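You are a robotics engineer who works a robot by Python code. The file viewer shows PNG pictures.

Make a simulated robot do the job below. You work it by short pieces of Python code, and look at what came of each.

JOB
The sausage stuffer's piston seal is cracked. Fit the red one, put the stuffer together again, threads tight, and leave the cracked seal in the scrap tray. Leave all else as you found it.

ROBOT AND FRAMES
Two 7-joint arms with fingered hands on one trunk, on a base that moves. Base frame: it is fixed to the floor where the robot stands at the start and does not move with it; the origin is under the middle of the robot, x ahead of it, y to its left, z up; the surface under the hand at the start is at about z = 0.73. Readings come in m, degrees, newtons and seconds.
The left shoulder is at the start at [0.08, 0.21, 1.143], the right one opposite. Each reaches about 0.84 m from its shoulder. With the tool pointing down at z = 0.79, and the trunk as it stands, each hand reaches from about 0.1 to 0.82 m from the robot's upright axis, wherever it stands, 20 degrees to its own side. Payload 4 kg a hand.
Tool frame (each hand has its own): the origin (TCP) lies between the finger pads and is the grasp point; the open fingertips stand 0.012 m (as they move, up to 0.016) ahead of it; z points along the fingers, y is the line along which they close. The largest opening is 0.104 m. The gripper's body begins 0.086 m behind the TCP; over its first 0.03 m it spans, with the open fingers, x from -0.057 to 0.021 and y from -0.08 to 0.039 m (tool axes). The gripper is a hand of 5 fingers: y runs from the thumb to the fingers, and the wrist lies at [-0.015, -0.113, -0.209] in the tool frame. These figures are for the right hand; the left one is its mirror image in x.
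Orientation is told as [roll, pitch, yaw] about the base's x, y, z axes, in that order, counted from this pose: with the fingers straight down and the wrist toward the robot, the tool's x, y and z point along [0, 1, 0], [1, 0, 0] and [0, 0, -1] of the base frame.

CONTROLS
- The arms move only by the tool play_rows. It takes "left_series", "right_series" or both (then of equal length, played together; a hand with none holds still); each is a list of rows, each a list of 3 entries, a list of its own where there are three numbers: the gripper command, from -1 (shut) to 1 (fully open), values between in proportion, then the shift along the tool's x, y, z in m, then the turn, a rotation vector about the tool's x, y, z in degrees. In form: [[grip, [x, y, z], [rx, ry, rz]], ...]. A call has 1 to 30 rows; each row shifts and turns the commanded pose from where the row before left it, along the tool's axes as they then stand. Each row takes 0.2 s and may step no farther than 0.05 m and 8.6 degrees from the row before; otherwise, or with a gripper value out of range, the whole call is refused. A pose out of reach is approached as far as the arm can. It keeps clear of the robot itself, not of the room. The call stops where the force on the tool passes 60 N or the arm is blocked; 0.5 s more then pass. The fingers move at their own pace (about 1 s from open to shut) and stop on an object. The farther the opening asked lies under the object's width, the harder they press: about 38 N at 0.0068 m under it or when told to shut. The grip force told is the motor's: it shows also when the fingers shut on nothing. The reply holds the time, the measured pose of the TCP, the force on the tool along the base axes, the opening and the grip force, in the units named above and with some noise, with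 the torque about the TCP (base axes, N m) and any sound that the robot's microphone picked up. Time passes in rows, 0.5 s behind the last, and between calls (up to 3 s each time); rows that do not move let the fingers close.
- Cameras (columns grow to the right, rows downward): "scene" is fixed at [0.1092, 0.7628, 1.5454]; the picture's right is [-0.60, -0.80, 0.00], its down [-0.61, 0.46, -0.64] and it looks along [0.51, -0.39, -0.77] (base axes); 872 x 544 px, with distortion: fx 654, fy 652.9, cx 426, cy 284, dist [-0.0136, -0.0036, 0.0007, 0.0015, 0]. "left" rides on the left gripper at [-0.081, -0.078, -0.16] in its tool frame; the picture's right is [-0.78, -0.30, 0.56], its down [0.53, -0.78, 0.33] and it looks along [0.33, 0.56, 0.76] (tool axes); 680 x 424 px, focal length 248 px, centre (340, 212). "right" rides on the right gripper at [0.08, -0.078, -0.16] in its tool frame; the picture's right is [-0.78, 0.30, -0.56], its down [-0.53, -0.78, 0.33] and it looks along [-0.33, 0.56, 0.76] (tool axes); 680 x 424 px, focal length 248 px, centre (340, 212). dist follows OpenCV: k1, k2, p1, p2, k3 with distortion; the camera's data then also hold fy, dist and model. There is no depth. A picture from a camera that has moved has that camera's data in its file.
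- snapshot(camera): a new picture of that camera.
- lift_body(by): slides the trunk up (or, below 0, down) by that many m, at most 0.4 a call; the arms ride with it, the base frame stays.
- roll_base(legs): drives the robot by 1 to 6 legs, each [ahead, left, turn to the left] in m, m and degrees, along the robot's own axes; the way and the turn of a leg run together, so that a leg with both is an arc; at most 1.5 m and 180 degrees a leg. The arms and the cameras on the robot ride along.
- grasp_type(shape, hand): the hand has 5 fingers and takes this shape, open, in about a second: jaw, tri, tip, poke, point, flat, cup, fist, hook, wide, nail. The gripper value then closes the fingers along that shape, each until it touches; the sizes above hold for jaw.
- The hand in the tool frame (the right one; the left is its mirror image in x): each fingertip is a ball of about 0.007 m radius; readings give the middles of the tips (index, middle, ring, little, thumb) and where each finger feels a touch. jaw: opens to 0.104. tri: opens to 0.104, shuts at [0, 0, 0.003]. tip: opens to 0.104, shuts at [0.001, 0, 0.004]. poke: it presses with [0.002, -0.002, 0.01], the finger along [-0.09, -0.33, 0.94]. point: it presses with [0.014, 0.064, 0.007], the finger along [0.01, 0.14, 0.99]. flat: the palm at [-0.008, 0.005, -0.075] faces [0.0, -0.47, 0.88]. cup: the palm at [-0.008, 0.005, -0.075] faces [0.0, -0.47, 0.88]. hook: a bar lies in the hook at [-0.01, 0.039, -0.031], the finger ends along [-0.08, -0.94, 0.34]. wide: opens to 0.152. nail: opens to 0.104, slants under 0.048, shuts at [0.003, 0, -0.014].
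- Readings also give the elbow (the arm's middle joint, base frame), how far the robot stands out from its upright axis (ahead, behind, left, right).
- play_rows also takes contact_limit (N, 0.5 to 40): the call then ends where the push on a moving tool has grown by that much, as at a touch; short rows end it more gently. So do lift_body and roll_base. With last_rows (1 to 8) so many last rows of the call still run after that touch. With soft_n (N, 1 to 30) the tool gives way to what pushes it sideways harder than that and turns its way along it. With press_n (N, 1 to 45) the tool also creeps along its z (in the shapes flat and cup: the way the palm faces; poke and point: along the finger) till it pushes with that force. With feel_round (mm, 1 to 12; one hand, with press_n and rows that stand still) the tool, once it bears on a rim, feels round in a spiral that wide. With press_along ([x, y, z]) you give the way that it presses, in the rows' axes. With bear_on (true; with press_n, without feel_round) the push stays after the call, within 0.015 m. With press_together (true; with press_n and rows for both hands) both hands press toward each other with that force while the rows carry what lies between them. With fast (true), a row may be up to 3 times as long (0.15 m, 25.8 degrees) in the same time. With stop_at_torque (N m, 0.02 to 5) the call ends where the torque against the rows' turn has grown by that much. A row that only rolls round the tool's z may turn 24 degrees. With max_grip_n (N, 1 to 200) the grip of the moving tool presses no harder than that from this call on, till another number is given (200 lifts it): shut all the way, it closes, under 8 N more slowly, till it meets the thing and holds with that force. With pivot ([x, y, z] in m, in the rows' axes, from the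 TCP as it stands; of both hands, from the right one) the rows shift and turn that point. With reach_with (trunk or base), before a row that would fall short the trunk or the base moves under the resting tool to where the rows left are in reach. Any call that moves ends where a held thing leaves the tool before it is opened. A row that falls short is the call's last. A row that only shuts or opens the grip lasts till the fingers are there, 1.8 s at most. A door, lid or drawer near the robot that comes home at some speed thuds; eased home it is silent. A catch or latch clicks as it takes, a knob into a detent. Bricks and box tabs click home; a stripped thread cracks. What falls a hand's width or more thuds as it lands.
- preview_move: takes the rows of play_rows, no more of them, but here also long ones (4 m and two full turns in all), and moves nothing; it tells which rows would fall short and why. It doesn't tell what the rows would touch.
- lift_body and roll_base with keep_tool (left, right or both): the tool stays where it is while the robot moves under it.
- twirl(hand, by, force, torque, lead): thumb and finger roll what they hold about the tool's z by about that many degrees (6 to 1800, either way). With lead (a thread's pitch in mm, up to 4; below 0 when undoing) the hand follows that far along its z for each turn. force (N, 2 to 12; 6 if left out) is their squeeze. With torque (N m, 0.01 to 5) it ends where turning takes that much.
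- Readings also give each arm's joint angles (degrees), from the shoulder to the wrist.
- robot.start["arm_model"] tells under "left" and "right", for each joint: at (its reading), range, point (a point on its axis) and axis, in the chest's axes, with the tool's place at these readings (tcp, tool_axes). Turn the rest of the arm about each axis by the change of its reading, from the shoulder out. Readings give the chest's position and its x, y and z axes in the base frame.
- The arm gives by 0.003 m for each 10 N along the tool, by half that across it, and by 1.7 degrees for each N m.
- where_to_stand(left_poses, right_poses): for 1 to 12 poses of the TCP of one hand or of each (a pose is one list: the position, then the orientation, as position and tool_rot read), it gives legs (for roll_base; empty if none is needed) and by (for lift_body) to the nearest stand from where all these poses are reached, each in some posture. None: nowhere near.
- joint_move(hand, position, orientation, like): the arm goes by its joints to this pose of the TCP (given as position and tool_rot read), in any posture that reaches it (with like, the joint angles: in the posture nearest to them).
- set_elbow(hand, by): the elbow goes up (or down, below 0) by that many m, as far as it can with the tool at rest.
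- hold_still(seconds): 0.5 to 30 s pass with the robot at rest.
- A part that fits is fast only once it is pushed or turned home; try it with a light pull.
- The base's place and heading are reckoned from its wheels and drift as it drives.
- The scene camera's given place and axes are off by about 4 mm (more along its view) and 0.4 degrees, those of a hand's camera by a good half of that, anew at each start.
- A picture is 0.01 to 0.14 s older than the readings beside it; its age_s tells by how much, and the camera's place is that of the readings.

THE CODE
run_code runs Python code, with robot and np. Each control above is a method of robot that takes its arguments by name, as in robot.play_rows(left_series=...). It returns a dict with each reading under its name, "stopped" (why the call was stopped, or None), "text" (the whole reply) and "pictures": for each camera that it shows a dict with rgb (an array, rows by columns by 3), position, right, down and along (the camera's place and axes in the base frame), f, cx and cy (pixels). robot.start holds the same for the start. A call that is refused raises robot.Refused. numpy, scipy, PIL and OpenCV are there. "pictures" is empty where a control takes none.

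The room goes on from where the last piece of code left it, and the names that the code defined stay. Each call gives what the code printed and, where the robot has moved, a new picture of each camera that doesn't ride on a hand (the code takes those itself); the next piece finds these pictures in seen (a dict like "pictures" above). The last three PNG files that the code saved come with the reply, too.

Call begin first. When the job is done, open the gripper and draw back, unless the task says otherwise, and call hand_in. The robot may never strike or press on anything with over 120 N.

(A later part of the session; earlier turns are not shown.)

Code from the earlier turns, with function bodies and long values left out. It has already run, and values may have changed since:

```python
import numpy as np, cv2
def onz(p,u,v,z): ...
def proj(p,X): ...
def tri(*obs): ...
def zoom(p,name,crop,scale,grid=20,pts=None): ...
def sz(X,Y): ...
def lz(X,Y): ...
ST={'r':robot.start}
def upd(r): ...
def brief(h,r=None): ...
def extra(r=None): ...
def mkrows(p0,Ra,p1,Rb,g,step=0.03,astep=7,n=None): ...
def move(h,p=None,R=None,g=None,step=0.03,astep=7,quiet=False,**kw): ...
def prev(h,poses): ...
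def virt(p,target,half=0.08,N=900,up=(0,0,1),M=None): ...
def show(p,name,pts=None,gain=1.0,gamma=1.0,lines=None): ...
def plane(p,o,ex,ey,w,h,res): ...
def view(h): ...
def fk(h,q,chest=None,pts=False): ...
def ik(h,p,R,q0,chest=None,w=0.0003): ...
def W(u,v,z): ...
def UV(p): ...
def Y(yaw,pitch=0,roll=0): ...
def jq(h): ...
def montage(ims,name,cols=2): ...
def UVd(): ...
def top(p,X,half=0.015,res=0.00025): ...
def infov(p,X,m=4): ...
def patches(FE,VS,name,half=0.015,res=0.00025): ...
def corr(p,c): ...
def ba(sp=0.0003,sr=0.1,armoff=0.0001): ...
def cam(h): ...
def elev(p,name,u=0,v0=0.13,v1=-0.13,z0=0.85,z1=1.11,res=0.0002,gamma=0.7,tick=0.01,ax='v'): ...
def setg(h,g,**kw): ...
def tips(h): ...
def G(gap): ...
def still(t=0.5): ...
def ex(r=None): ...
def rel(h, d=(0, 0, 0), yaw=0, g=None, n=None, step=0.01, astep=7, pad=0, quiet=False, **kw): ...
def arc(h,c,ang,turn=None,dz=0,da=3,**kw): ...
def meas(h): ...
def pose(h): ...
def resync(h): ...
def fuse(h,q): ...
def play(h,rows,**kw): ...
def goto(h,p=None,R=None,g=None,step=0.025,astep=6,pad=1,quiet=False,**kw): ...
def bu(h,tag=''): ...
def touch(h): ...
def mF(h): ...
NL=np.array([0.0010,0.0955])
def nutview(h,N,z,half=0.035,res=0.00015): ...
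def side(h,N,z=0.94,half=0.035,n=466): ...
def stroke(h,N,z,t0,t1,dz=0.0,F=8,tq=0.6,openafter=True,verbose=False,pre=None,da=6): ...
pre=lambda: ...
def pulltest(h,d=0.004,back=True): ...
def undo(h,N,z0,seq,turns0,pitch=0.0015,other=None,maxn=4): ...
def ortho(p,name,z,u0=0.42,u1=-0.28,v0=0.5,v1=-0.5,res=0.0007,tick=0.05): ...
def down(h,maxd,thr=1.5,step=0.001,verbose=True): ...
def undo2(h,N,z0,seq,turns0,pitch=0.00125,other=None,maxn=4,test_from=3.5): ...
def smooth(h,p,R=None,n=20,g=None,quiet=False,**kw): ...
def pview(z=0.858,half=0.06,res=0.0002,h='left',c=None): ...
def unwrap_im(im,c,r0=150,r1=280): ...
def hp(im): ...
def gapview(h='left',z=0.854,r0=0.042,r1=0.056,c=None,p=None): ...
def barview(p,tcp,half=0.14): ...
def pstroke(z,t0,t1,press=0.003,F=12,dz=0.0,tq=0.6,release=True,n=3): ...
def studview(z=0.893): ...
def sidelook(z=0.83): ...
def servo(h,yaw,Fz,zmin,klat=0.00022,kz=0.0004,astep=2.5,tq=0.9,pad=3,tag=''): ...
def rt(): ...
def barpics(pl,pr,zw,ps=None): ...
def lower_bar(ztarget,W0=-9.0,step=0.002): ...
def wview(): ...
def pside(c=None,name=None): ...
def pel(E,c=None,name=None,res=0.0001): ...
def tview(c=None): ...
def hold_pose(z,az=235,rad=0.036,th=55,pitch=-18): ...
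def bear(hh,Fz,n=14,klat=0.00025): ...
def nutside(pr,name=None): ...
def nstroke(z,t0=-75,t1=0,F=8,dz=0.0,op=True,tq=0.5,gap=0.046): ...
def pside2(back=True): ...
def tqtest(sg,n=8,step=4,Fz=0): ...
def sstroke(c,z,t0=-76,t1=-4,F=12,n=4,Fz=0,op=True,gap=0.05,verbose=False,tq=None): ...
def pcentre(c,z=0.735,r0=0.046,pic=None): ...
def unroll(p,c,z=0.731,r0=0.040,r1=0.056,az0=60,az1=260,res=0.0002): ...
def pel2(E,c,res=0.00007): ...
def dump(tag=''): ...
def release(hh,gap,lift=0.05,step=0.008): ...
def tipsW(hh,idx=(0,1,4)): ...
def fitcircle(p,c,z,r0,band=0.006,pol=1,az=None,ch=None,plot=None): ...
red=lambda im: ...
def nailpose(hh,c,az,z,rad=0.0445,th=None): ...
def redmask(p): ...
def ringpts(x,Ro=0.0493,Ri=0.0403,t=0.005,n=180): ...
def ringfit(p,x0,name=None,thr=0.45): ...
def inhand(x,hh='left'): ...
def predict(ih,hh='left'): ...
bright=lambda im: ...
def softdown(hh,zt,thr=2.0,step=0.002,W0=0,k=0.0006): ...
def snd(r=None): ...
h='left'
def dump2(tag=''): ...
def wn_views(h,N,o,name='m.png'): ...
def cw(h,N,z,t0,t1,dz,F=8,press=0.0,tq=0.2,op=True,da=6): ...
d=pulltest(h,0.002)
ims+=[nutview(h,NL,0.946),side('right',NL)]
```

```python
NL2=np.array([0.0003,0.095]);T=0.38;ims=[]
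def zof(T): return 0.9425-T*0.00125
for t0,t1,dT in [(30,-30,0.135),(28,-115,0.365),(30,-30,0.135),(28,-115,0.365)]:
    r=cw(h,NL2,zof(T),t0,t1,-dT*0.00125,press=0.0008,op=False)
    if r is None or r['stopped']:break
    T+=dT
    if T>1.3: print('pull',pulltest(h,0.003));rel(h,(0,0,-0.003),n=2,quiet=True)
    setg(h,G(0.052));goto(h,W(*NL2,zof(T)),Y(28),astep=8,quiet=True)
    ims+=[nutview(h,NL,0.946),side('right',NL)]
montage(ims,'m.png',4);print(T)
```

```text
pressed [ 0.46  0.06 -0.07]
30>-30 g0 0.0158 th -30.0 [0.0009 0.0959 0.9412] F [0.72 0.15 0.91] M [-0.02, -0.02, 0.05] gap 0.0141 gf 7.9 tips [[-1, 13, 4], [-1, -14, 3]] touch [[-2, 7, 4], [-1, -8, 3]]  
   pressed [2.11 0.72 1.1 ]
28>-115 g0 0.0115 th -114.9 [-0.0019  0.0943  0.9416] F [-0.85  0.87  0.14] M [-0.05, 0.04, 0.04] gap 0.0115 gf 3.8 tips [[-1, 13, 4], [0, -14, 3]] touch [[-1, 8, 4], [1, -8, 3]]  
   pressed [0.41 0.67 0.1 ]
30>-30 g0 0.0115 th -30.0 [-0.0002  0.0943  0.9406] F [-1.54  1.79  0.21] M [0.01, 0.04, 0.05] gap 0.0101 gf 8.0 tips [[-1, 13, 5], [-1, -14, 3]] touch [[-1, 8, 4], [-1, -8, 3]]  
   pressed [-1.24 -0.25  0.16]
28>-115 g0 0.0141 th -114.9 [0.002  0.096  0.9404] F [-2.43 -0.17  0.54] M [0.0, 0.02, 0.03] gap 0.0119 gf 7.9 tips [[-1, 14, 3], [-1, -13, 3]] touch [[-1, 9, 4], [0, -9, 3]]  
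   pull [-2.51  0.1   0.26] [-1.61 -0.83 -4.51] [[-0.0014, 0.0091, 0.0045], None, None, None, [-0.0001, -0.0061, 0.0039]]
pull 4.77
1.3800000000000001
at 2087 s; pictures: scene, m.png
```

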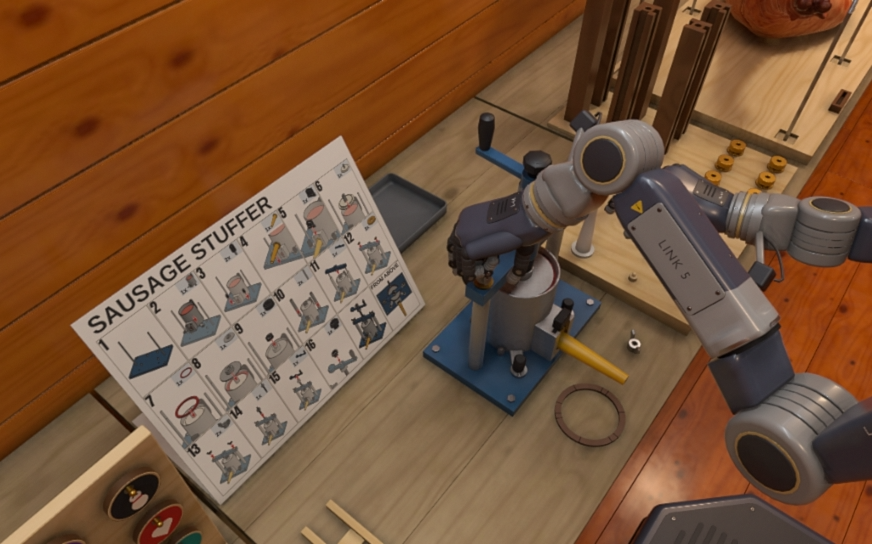

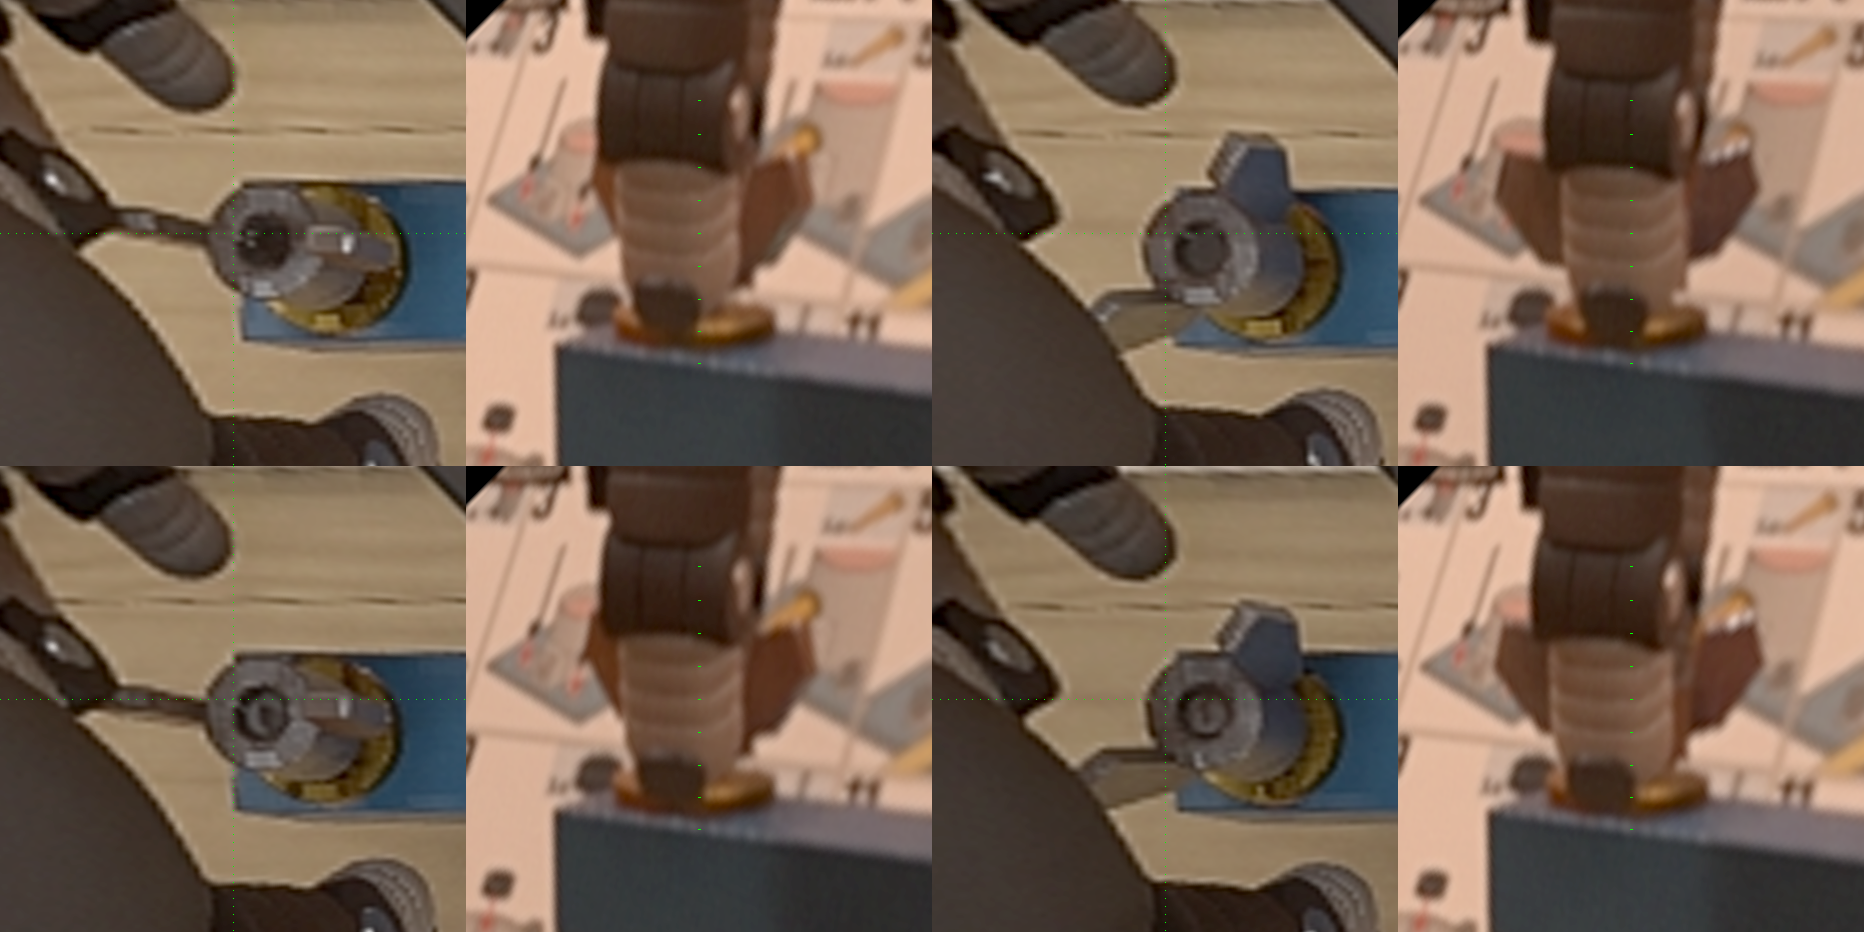

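```python
def zof(T): return max(0.9425-T*0.00125,0.9388)
SEQL=[(30,-30,0.135),(28,-115,0.365)]
ims=[]
for k in range(8):
    t0,t1,dT=SEQL[k%2]
    r=cw(h,NL2,zof(T),t0,t1,zof(T+dT)-zof(T),press=0.0,op=False,tq=0.16)
    if r is None or r['stopped']:break
    T+=dT
    setg(h,G(0.052))
    if k%2: 
        goto(h,W(*NL2,zof(T)),Y(28),astep=8,quiet=True);ims+=[nutview(h,NL,0.946),side('right',NL)]
montage(ims,'m.png',4);print(T)
```

```text
30>-30 g0 0.0119 th -30.1 [0.0004 0.0958 0.9399] F [ 0.52  0.16 -0.02] M [-0.01, -0.01, 0.03] gap 0.0127 gf 7.3 tips [[-1, 12, 4], [-1, -14, 2]] touch [[-1, 8, 4], [-1, -7, 2]]  
28>-115 g0 0.0166 th -115.0 [0.0002 0.0948 0.942 ] F [-0.7   0.89  0.15] M [0.0, 0.01, 0.03] gap 0.0146 gf 7.8 tips [[0, 12, 4], [-1, -13, 3]] touch [[-1, 10, 4], [0, -9, 3]]  
30>-30 g0 0.0118 th -29.9 [0.0005 0.0962 0.9396] F [ 1.47 -0.92  0.17] M [-0.01, -0.04, 0.04] gap 0.0118 gf 7.9 tips [[-1, 12, 4], [-1, -16, 3]] touch [[-2, 8, 4], [-1, -9, 3]]  
28>-115 g0 0.0138 th -114.8 [-0.002   0.0956  0.9401] F [-2.87  0.43  0.12] M [-0.03, 0.04, 0.05] gap 0.0137 gf 8.1 tips [[0, 12, 4], [0, -14, 3]] touch [[1, 7, 4], [0, -9, 4]]  
30>-30 g0 0.0126 th -30.2 [-0.0006  0.0937  0.9386] F [-1.39 -2.38 -0.08] M [0.0, 0.0, 0.02] gap 0.0129 gf 8.1 tips [[-1, 13, 4], [-1, -14, 4]] touch [[-2, 8, 4], [1, -10, 3]]  
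28>-115 g0 0.0175 th -114.9 [-0.0009  0.0966  0.9387] F [-3.54  2.38  1.54] M [0.01, 0.0, 0.05] gap 0.0148 gf 7.8 tips [[-1, 13, 3], [-1, -13, 4]] touch [[-1, 9, 4], [0, -8, 3]]  
30>-30 g0 0.0175 th -29.9 [-0.0003  0.0974  0.9388] F [-0.03  1.26  0.52] M [-0.01, 0.0, 0.02] gap 0.0125 gf 6.5 tips [[-1, 14, 4], [-1, -14, 3]] touch [[-2, 10, 5], [0, -9, 4]]  
28>-115 g0 0.0112 th -115.0 [-0.      0.0942  0.9389] F [-1.66  0.65 -0.21] M [-0.01, 0.0, 0.05] gap 0.0113 gf 6.1 tips [[-1, 12, 6], [0, -17, 3]] touch [[-1, 7, 5], [0, -10, 3]]  
3.38
at 2185 s; pictures: scene, m.png
```

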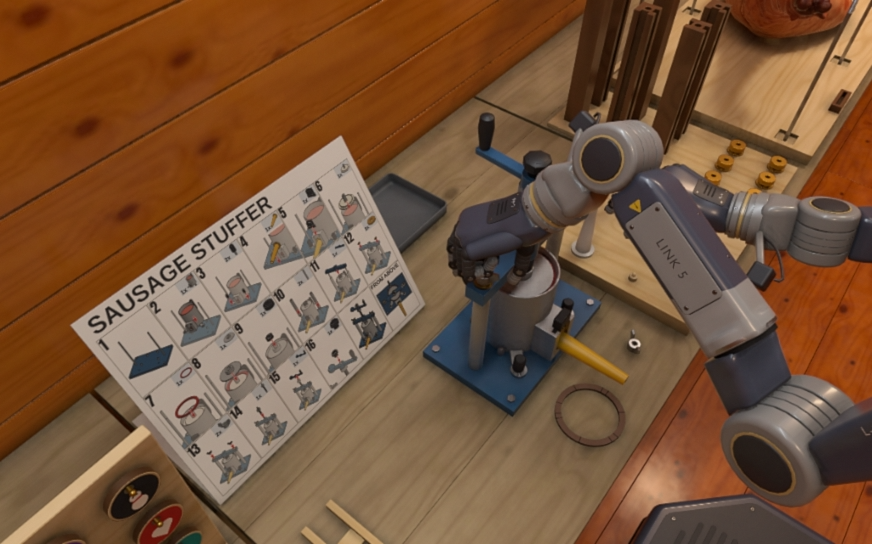

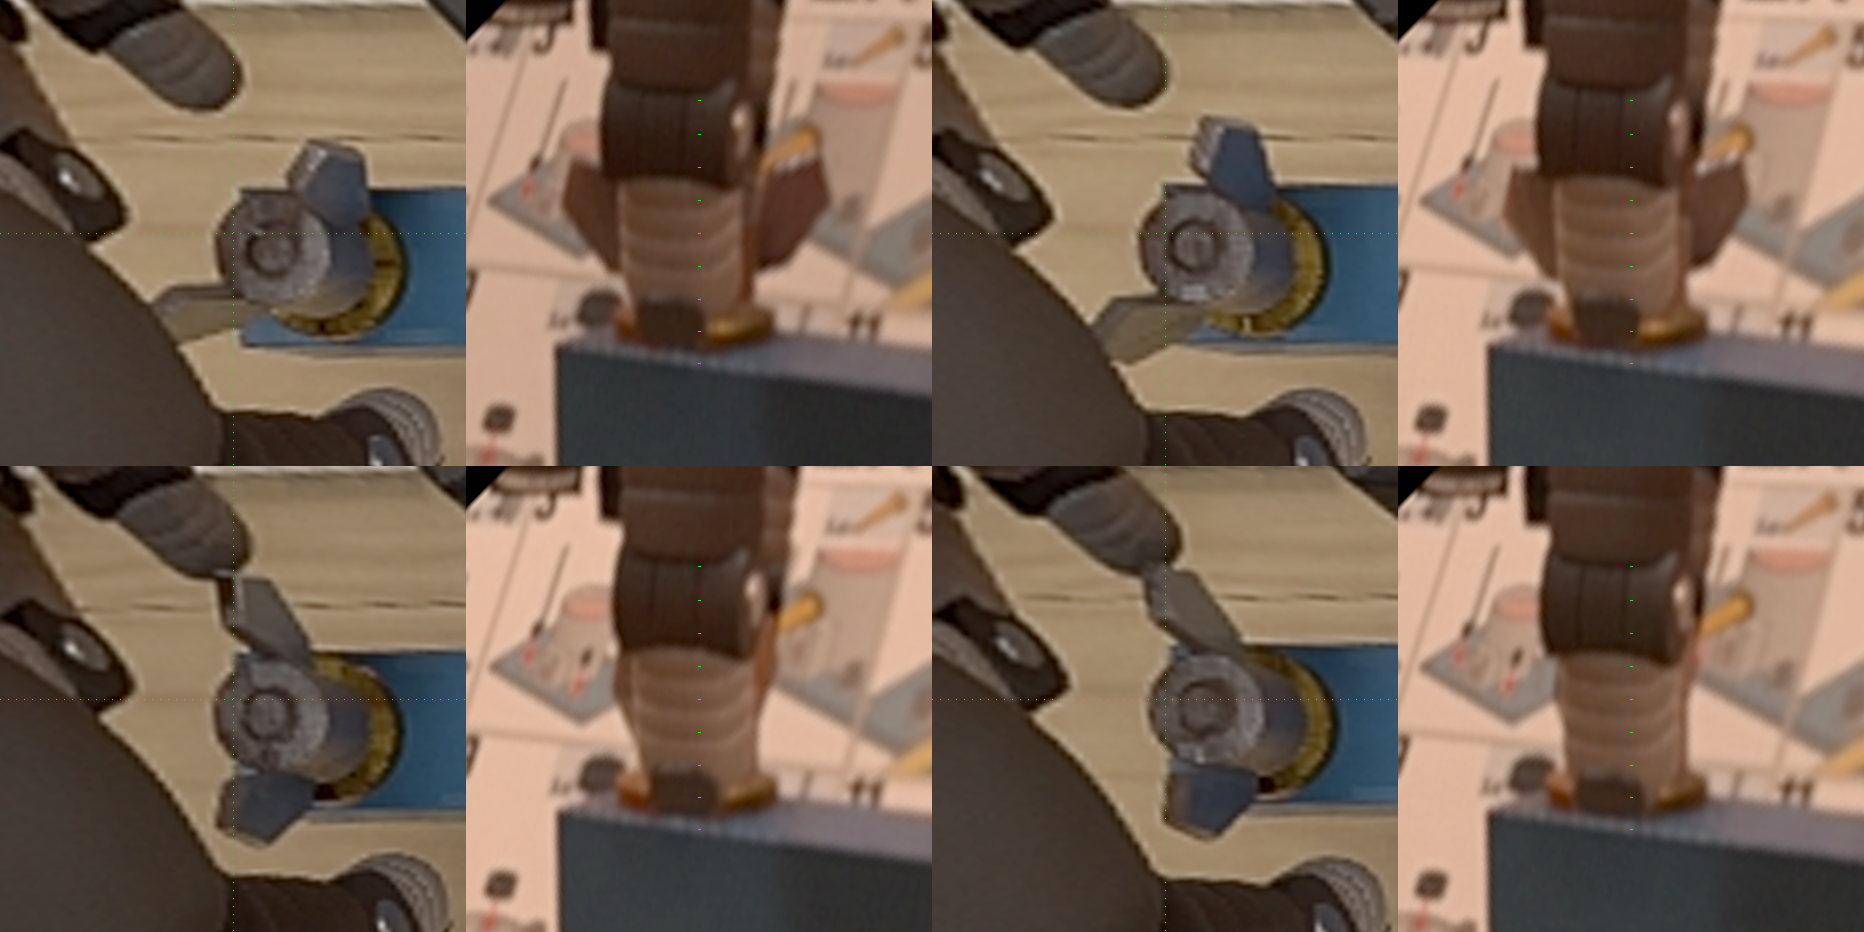

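```python
goto(h,W(*NL2,0.945),Y(28),quiet=True)
goto(h,W(*NL2,0.945),Y(-80),astep=8,quiet=True)
def sidefine(o,N,half=0.025,n=700):
    im=elev(cam(o),None,u=N[0],v0=N[1]+half,v1=N[1]-half,z0=0.912,z1=0.962,res=2*half/n,tick=0.005);return im
montage([sidefine('right',NL),nutview(h,NL,0.946,0.035,0.0001)],'m.png',2)
```

```text
at 2189 s; pictures: scene, m.png
```

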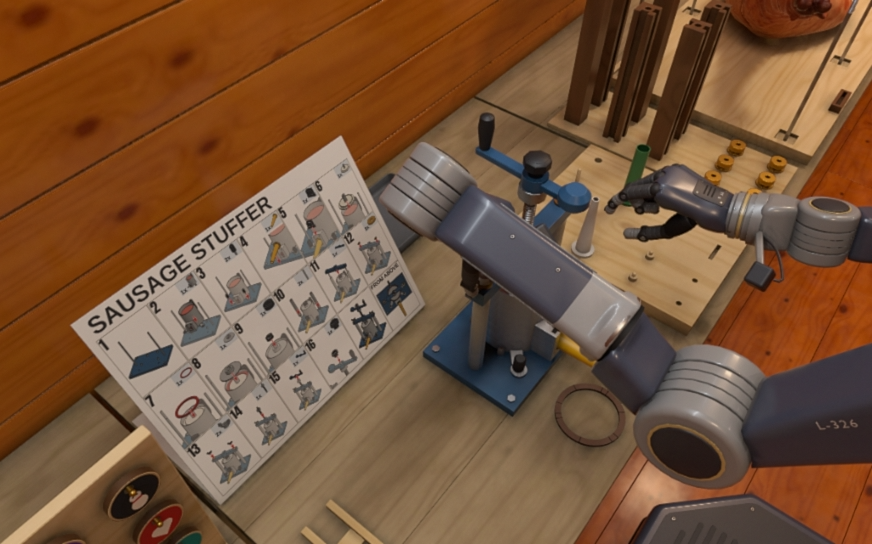

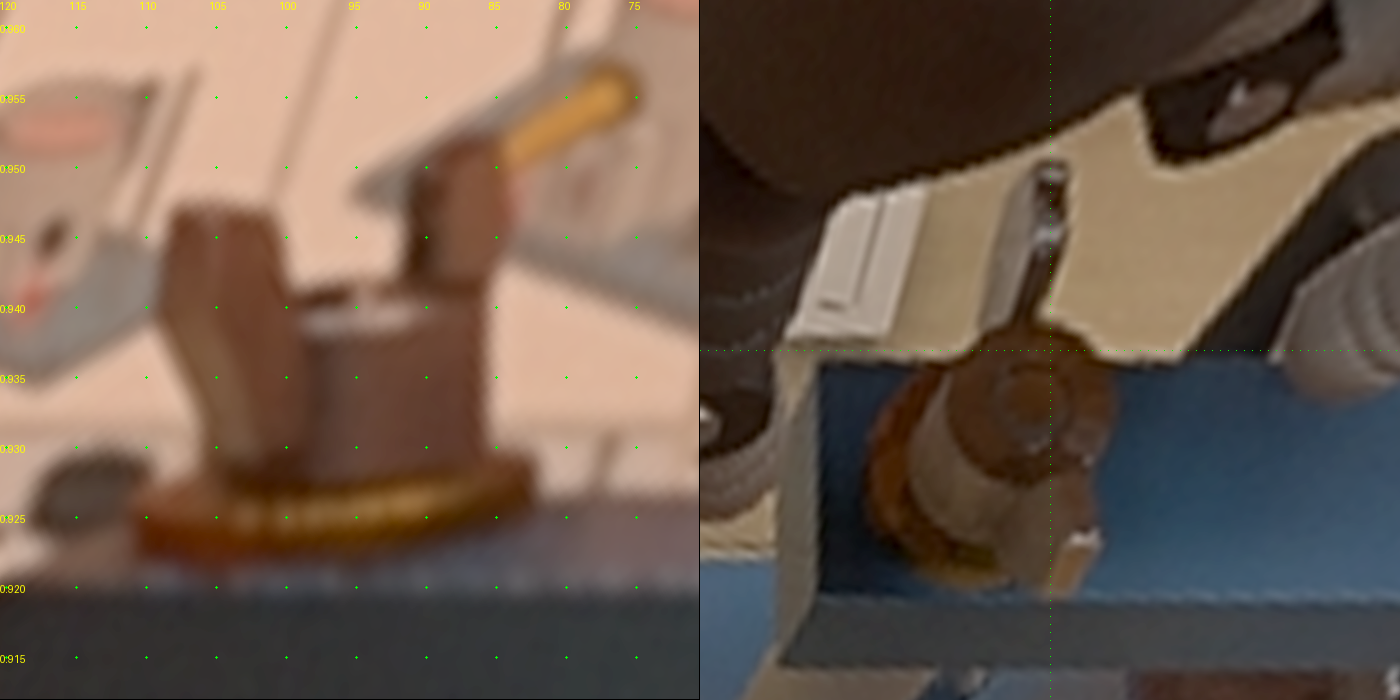

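```python
ims=[]
for t0,t1 in [(-58,-115),(30,-32),(20,-115)]:
    r=cw(h,NL2,0.9392,t0,t1,0,press=0.0,op=False,tq=0.16,da=5)
    if r is None or r['stopped']:break
    setg(h,G(0.054))
    goto(h,W(*NL2,0.9392),Y(0),astep=8,quiet=True);ims+=[nutview(h,NL,0.946)]
ims+=[nutview(h,NL,0.946),side('right',NL)]
montage(ims,'m.png',4)
```

```text
-58>-115 g0 0.0132 th -114.8 [-0.0008  0.0948  0.94  ] F [ 0.19  0.92 -0.04] M [0.02, -0.01, 0.01] gap 0.0129 gf 8.1 tips [[0, 13, 4], [-2, -14, 3]] touch [[-1, 7, 4], [-2, -9, 2]]  
30>-32 g0 0.0143 th -32.1 [0.     0.0955 0.9379] F [-2.03  1.22  0.1 ] M [0.03, 0.03, 0.04] gap 0.0133 gf 7.6 tips [[-1, 14, 4], [-1, -14, 2]] touch [[-2, 8, 5], [0, -8, 3]]  
20>-115 g0 0.0117 th -114.8 [-0.0008  0.0955  0.9394] F [-1.17  0.4  -0.2 ] M [-0.02, 0.0, 0.02] gap 0.0112 gf 8.9 tips [[-1, 12, 4], [0, -14, 3]] touch [[-1, 8, 4], [0, -9, 3]]
at 2230 s; pictures: scene, m.png
```

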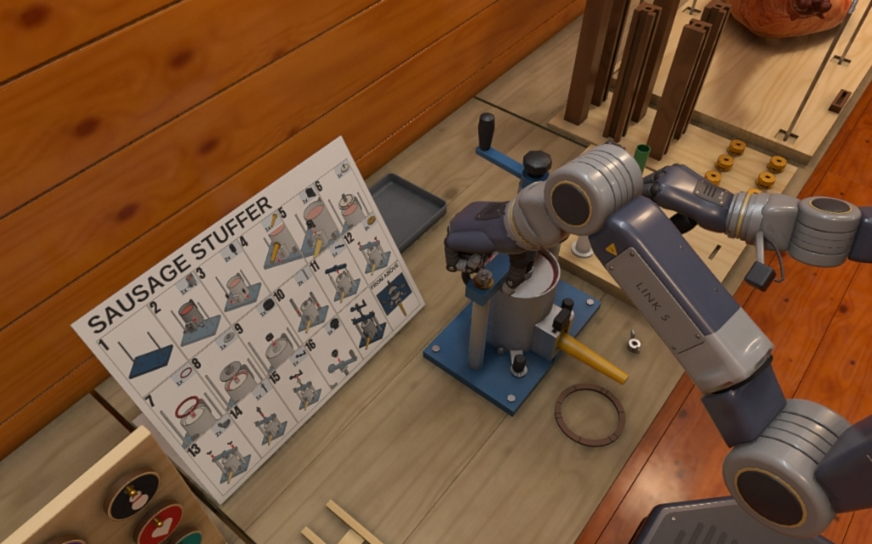

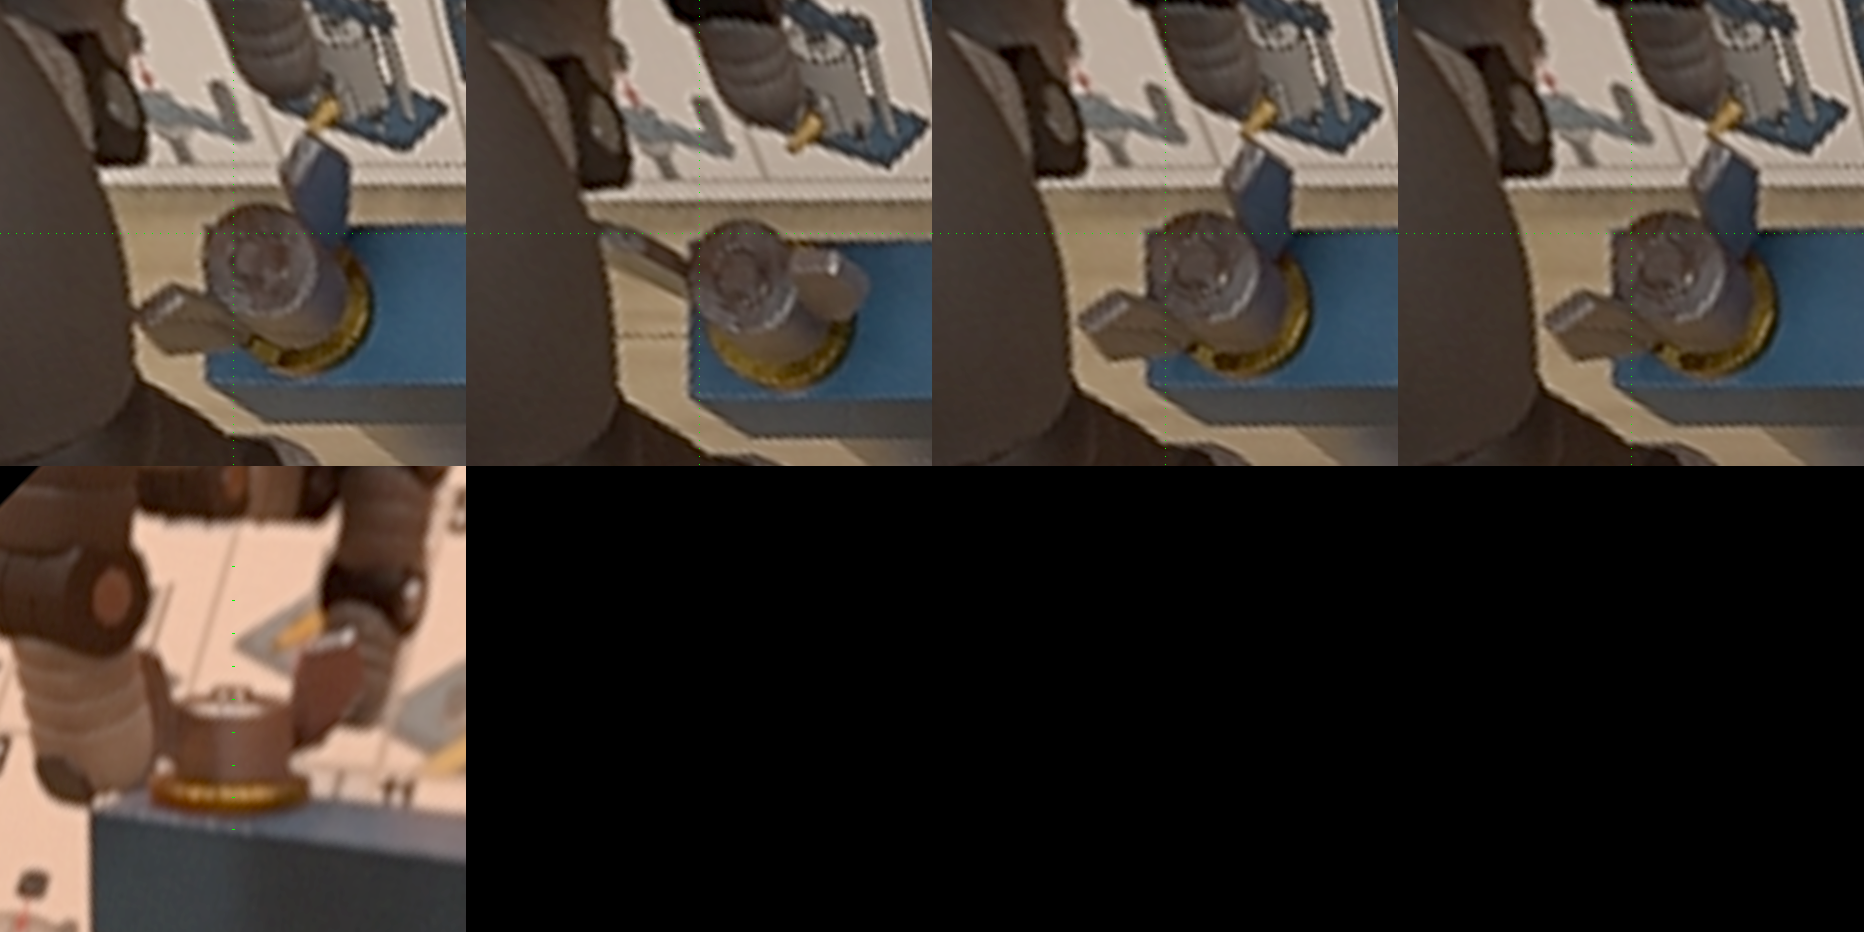

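```python
def cwsteps(h,N,z,t0,t1,F=8,step=10,tq=0.25,lim=0.2):
    goto(h,W(*N,z),Y(t0),g=G(0.054),astep=8,quiet=True)
    setg(h,G(0.028));setg(h,-1,max_grip_n=F);dump2('grip')
    n=int(round((t0-t1)/step))
    for i in range(n):
        r=rel(h,yaw=-step,astep=5,stop_at_torque=tq,quiet=True,pad=2);dump2()
        if r['stopped'] or r[h+'_moment'][2]>lim: return True
    return False
t=cwsteps(h,NL2,0.939,30,-30)
ims=[nutview(h,NL,0.946)]
if not t:
    setg(h,G(0.054));goto(h,W(*NL2,0.939),Y(0),astep=8,quiet=True);ims+=[nutview(h,NL,0.946)]
montage(ims+[side('right',NL)],'m.png',4);print(t)
```

```text
grip th 29.6 [-0.0004  0.0952  0.9386] F [-0.5  -0.54  0.13] M [0.01, 0.0, -0.01] gap 0.0098 gf 7.9 tips [[-1, 13, 5], [0, -14, 2]] touch [[0, 8, 4], [0, -9, 4]]  
 th 20.0 [0.0004 0.0958 0.9392] F [-2.32  0.17 -0.28] M [-0.05, 0.02, 0.04] gap 0.0107 gf 8.1 tips [[-1, 12, 4], [-2, -14, 3]] touch [[-1, 8, 3], [0, -9, 3]]  
 th 9.8 [0.0008 0.0949 0.9394] F [-1.09  0.48 -0.05] M [0.0, 0.01, 0.09] gap 0.0109 gf 7.5 tips [[0, 13, 4], [-1, -13, 2]] touch [[0, 9, 4], [0, -9, 3]]  
 th -0.0 [0.0008 0.095  0.9394] F [-2.13  0.1   0.  ] M [0.0, -0.04, 0.06] gap 0.011 gf 8.1 tips [[0, 13, 4], [-1, -13, 2]] touch [[-1, 8, 4], [0, -9, 3]]  
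 th -10.1 [0.0006 0.0951 0.9393] F [ 0.09 -0.03  0.  ] M [0.03, -0.02, 0.07] gap 0.011 gf 8.3 tips [[0, 13, 4], [-1, -13, 2]] touch [[-1, 8, 4], [0, -8, 3]]  
 th -19.9 [0.0009 0.0951 0.9391] F [-2.16 -0.59  0.31] M [-0.03, 0.05, 0.08] gap 0.0109 gf 7.4 tips [[0, 13, 4], [-1, -13, 2]] touch [[-1, 8, 4], [-1, -9, 3]]  
 th -30.0 [0.0008 0.0945 0.9394] F [-2.61  0.03 -0.04] M [0.01, -0.02, 0.09] gap 0.0102 gf 8.0 tips [[0, 12, 4], [1, -15, 3]] touch [[-1, 8, 4], [0, -9, 3]]  
False
at 2243 s; pictures: scene, m.png
```

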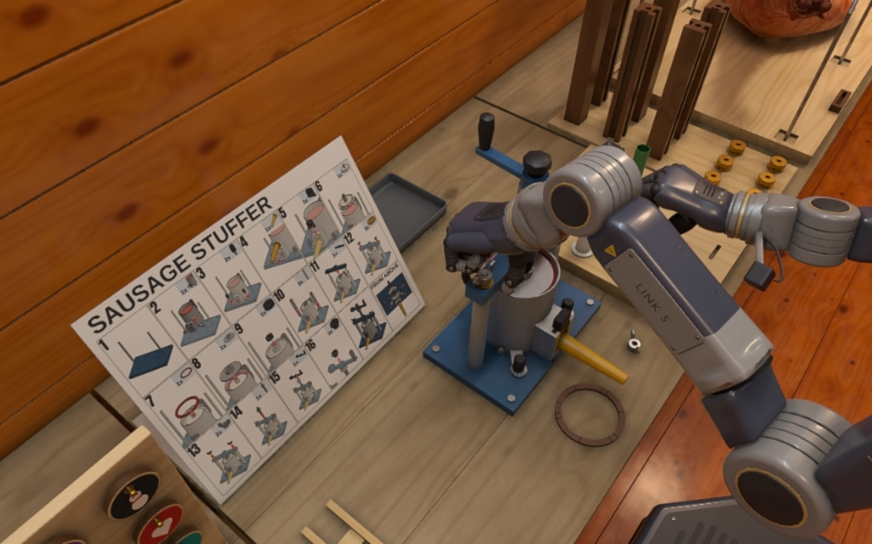

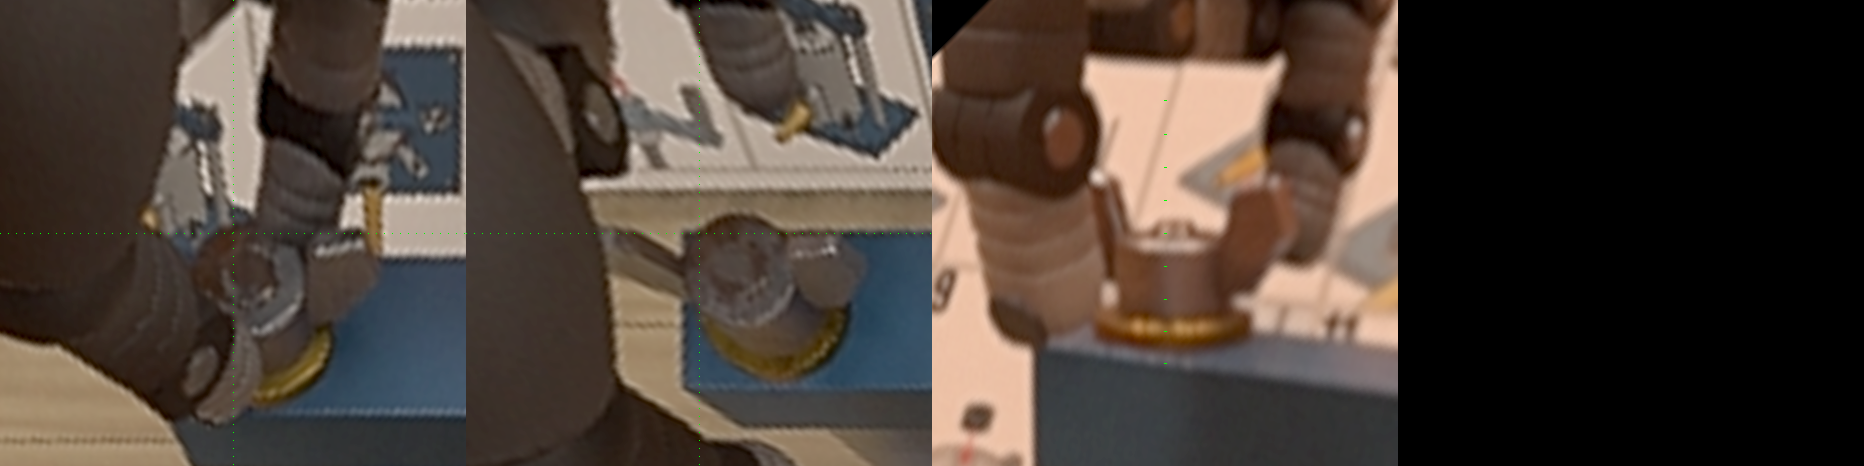

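```python
t=cwsteps(h,NL2,0.9395,-25,-89,F=10,step=8,tq=0.25,lim=0.22)
ims=[nutview(h,NL,0.946),side('right',NL)]
montage(ims,'m.png',4);print(t)
```

```text
grip th -25.0 [0.0009 0.0959 0.9392] F [-0.1  -0.07 -0.02] M [0.0, 0.01, -0.01] gap 0.0126 gf 10.4 tips [[0, 12, 4], [0, -12, 2]] touch [[-1, 9, 4], [0, -8, 3]]  
 th -32.9 [0.0014 0.0963 0.9394] F [-0.41  0.84 -0.11] M [-0.03, 0.03, 0.03] gap 0.0123 gf 10.2 tips [[0, 12, 4], [-2, -13, 2]] touch [[-1, 9, 4], [-1, -8, 2]]  
 th -40.9 [0.0015 0.0963 0.9394] F [-1.13  2.05  0.35] M [-0.01, 0.0, 0.07] gap 0.0128 gf 9.9 tips [[0, 12, 4], [-2, -13, 2]] touch [[-1, 9, 4], [-1, -7, 3]]  
 th -48.9 [0.0006 0.0969 0.9397] F [-0.73  2.03  0.05] M [0.0, 0.03, 0.07] gap 0.0129 gf 9.7 tips [[0, 12, 4], [-2, -13, 2]] touch [[-3, 10, 4], [-2, -8, 3]]  
 th -57.2 [-0.0016  0.0954  0.9404] F [-3.49 -0.18  0.07] M [0.01, 0.01, 0.05] gap 0.0133 gf 9.0 tips [[-2, 12, 4], [-1, -14, 3]] touch [[-2, 8, 4], [0, -9, 3]]  
 th -65.0 [-0.0016  0.0957  0.9404] F [-3.42  1.45  0.12] M [0.06, -0.01, 0.1] gap 0.013 gf 10.4 tips [[-2, 12, 4], [-3, -14, 3]] touch [[-3, 9, 5], [1, -9, 3]]  
 th -72.8 [-0.0001  0.0952  0.9389] F [-3.74  0.65 -0.05] M [0.01, 0.01, 0.11] gap 0.0131 gf 9.9 tips [[-2, 12, 4], [-3, -14, 3]] touch [[-3, 9, 4], [0, -9, 3]]  
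 th -80.8 [0.0002 0.0956 0.939 ] F [-2.46  0.95  0.47] M [-0.02, 0.01, 0.11] gap 0.0135 gf 9.9 tips [[-2, 12, 4], [-3, -14, 3]] touch [[-3, 10, 4], [0, -9, 3]]  
 th -88.9 [-0.0001  0.0958  0.9406] F [-0.14  1.31 -0.04] M [0.02, -0.03, 0.15] gap 0.0134 gf 10.3 tips [[0, 12, 4], [0, -13, 3]] touch [[-3, 10, 4], [0, -10, 3]]  
False
at 2255 s; pictures: scene, m.png
```

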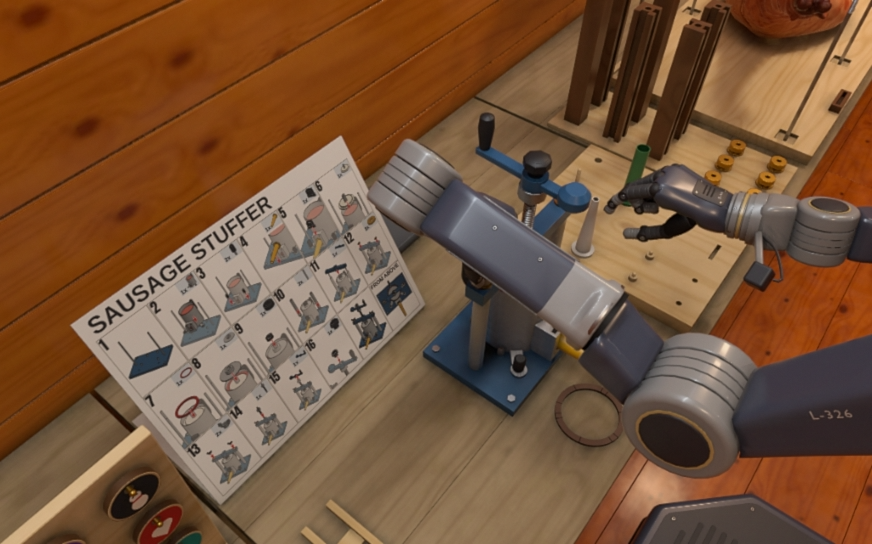

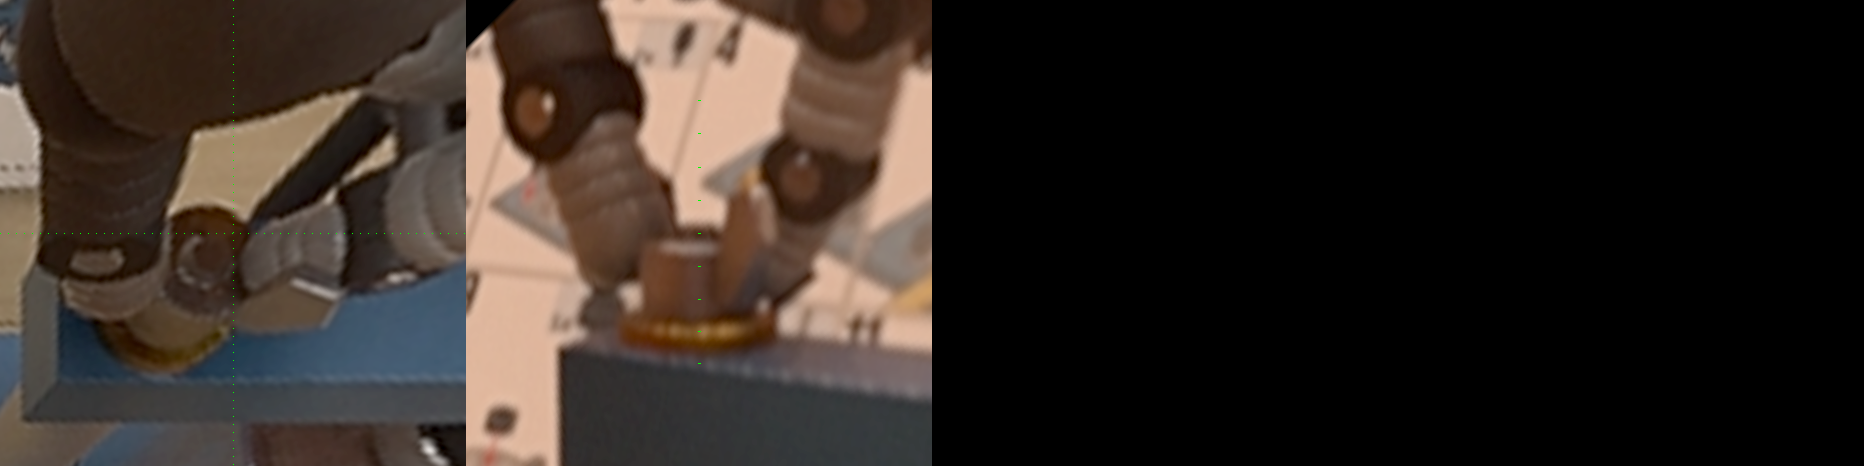

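```python
ims=[nutview(h,NL,0.946)]
for i in range(5):
    r=rel(h,yaw=-5,astep=2.5,stop_at_torque=0.15,quiet=True,pad=2);dump2();ims.append(nutview(h,NL,0.946))
    if r['stopped'] or r['left_moment'][2]>0.25:break
M=[]
for i in range(3): still(0.5);M.append(ST['r']['left_moment'][2])
print(M)
setg(h,G(0.054));goto(h,W(*NL2,0.940),Y(-60),astep=8,quiet=True);ims+=[nutview(h,NL,0.946),side('right',NL)]
montage(ims,'m.png',4)
```

```text
th -93.6 [-0.0002  0.0956  0.9405] F [1.04 2.16 0.12] M [0.0, -0.01, 0.17] gap 0.0134 gf 9.5 tips [[0, 12, 4], [0, -13, 3]] touch [[-4, 10, 4], [0, -8, 3]]  
 th -98.6 [-0.0002  0.0957  0.9405] F [2.32 0.73 0.19] M [-0.01, 0.02, 0.18] gap 0.0135 gf 9.7 tips [[0, 12, 4], [0, -13, 3]] touch [[-4, 11, 4], [2, -9, 3]]  
 th -103.8 [0.0001 0.0958 0.9405] F [ 1.06  0.12 -0.35] M [0.02, 0.02, 0.19] gap 0.0135 gf 10.1 tips [[0, 12, 4], [-1, -13, 3]] touch [[-4, 11, 3], [0, -11, 3]]  
 th -108.5 [0.     0.0955 0.9405] F [ 2.07  0.87 -0.39] M [-0.03, 0.0, 0.21] gap 0.0135 gf 10.4 tips [[0, 12, 4], [-1, -13, 3]] touch [[-4, 11, 4], [0, -10, 3]]  
 th -113.3 [0.0001 0.0954 0.9405] F [2.95 0.9  0.06] M [-0.01, 0.01, 0.21] gap 0.0135 gf 9.7 tips [[0, 12, 4], [-1, -13, 3]] touch [[-4, 11, 3], [0, -10, 4]]  
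[0.23, 0.21, 0.19]
at 2264 s; pictures: scene, m.png
```

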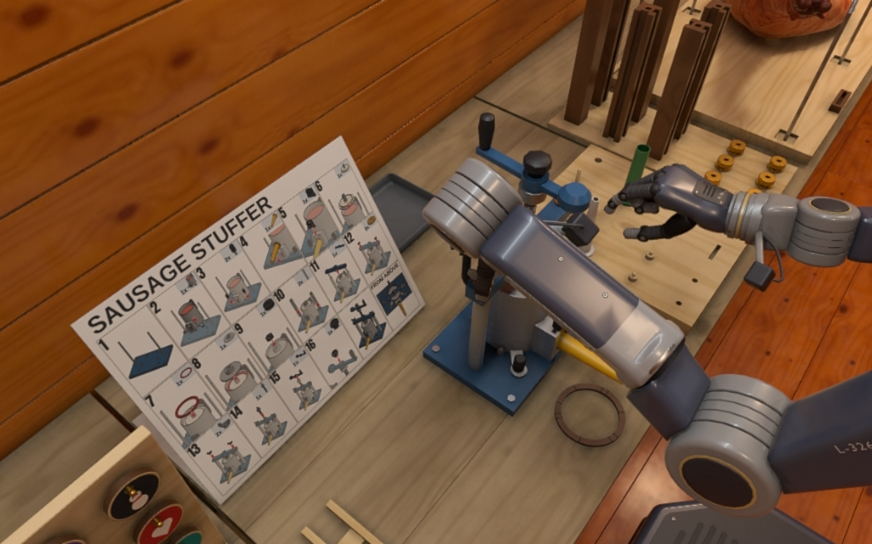

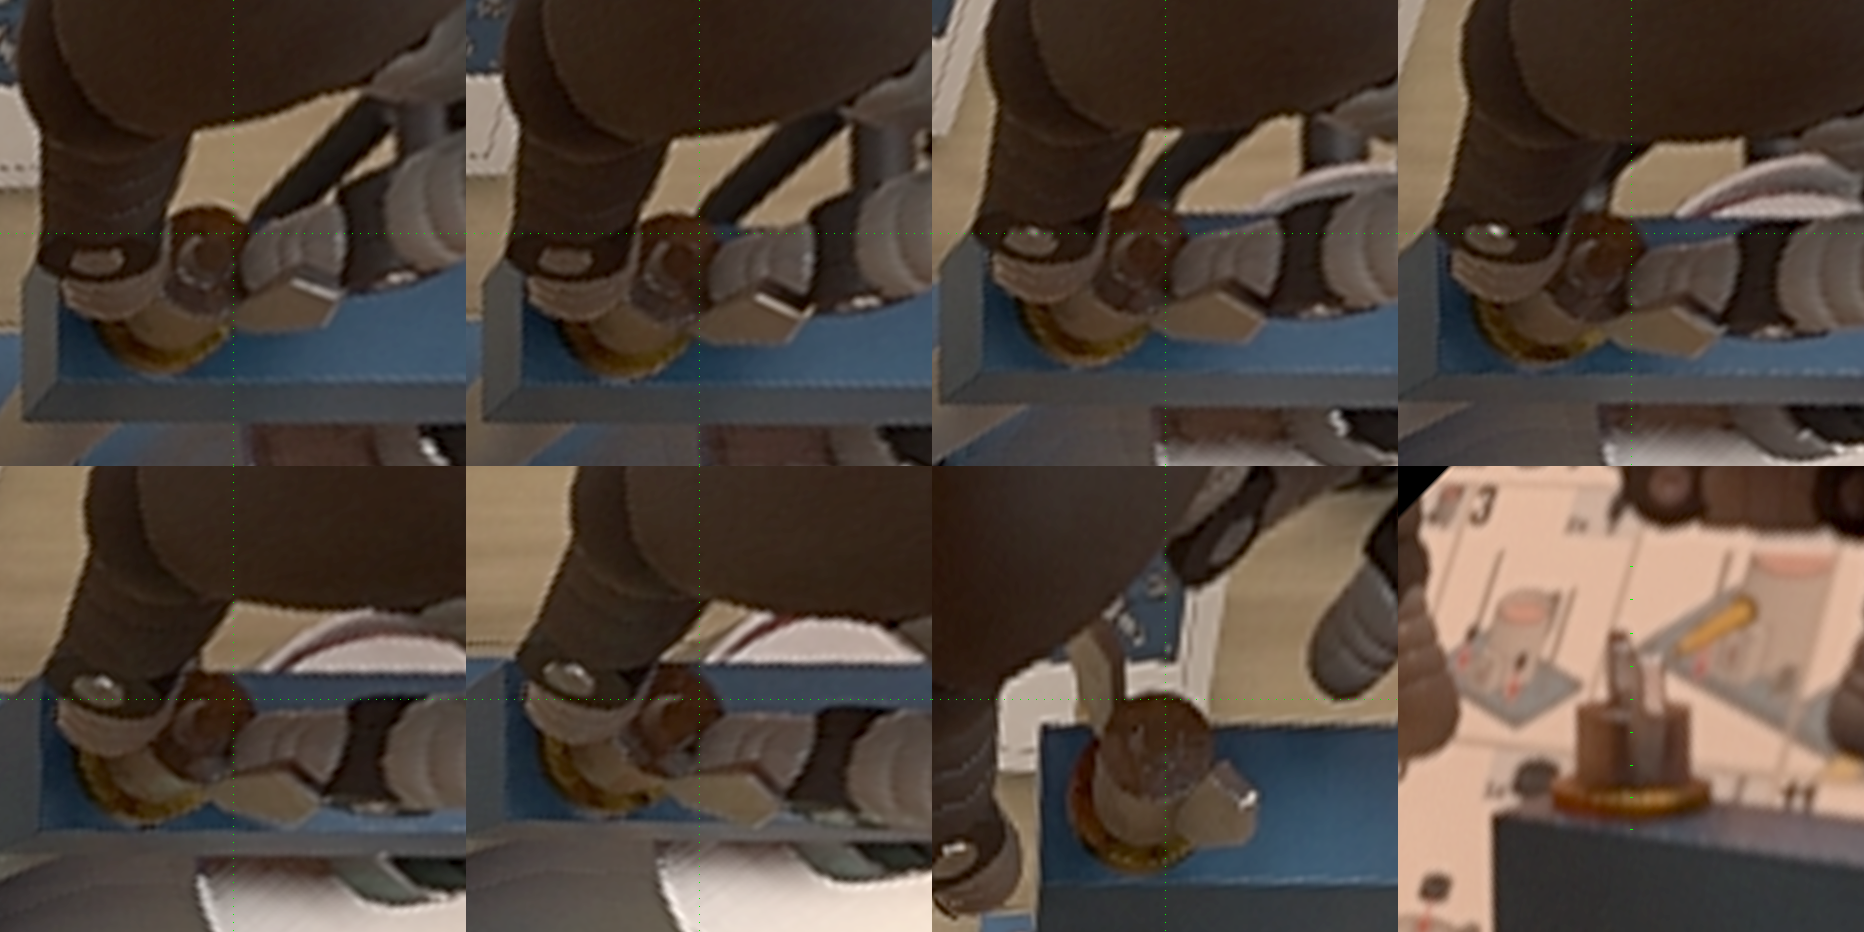

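```python
goto(h,W(*NL2,0.9395),Y(-30),g=G(0.054),astep=8,quiet=True)
ims=[nutview(h,NL,0.946)]
setg(h,G(0.028));setg(h,-1,max_grip_n=10);dump2('grip')
for i in range(9):
    r=rel(h,yaw=5,astep=2.5,stop_at_torque=0.15,quiet=True,pad=2);dump2()
    if i in(2,4,6,8):ims.append(nutview(h,NL,0.946))
    if r['stopped'] or r['left_moment'][2]<-0.25:break
setg(h,G(0.054));goto(h,W(*NL2,0.940),Y(-30),astep=8,quiet=True);ims+=[nutview(h,NL,0.946),side('right',NL)]
montage(ims,'m.png',4)
```

```text
grip th -30.2 [0.0006 0.0948 0.939 ] F [0.39 0.08 0.18] M [-0.04, -0.01, -0.02] gap 0.0102 gf 10.0 tips [[0, 14, 4], [1, -13, 4]] touch [[-1, 9, 4], [0, -8, 3]]  
 th -25.0 [0.0009 0.0944 0.9386] F [ 0.62 -0.2  -0.25] M [0.02, -0.01, 0.0] gap 0.0103 gf 9.8 tips [[0, 14, 4], [1, -14, 2]] touch [[0, 8, 4], [1, -7, 3]]  
 th -20.4 [0.0013 0.0945 0.9387] F [ 0.46 -1.15 -0.1 ] M [0.0, -0.01, -0.06] gap 0.0097 gf 10.5 tips [[-1, 12, 4], [1, -14, 2]] touch [[0, 9, 4], [0, -9, 3]]  
 th -15.4 [0.0011 0.0941 0.9385] F [ 1.47 -1.23 -0.61] M [-0.05, 0.01, -0.07] gap 0.01 gf 10.1 tips [[-1, 12, 4], [1, -14, 3]] touch [[0, 8, 3], [0, -8, 2]]  
 th -10.4 [0.0011 0.0938 0.9387] F [ 1.84 -1.    0.14] M [-0.01, -0.06, -0.1] gap 0.0086 gf 10.2 tips [[-1, 12, 4], [1, -14, 3]] touch [[2, 8, 4], [1, -10, 3]]  
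 th -5.3 [0.0004 0.095  0.9395] F [ 1.6  -1.3   0.16] M [-0.02, 0.02, -0.21] gap 0.0096 gf 10.3 tips [[-1, 12, 4], [1, -14, 3]] touch [[1, 8, 4], [0, -9, 3]]  
 th -0.4 [0.0005 0.0933 0.9387] F [ 1.31 -3.12  0.26] M [-0.04, -0.01, -0.16] gap 0.0107 gf 10.0 tips [[-1, 12, 4], [0, -14, 4]] touch [[1, 10, 4], [-2, -10, 3]]  
 th 4.5 [0.0007 0.0932 0.9385] F [ 1.67 -2.26  0.58] M [0.0, -0.03, -0.19] gap 0.0107 gf 9.9 tips [[-1, 12, 4], [0, -14, 4]] touch [[0, 9, 4], [-2, -10, 3]]  
 th 9.8 [0.0009 0.0935 0.9387] F [ 2.62 -3.27 -0.05] M [0.01, -0.01, -0.16] gap 0.0107 gf 10.2 tips [[-1, 12, 4], [0, -14, 4]] touch [[1, 9, 4], [-3, -10, 4]]  
 th 14.5 [-0.0002  0.0956  0.9392] F [ 2.67 -3.42 -0.35] M [0.0, -0.08, -0.16] gap 0.0108 gf 10.3 tips [[-1, 12, 4], [-2, -12, 2]] touch [[1, 9, 4], [-3, -10, 3]]
at 2281 s; pictures: scene, m.png
```

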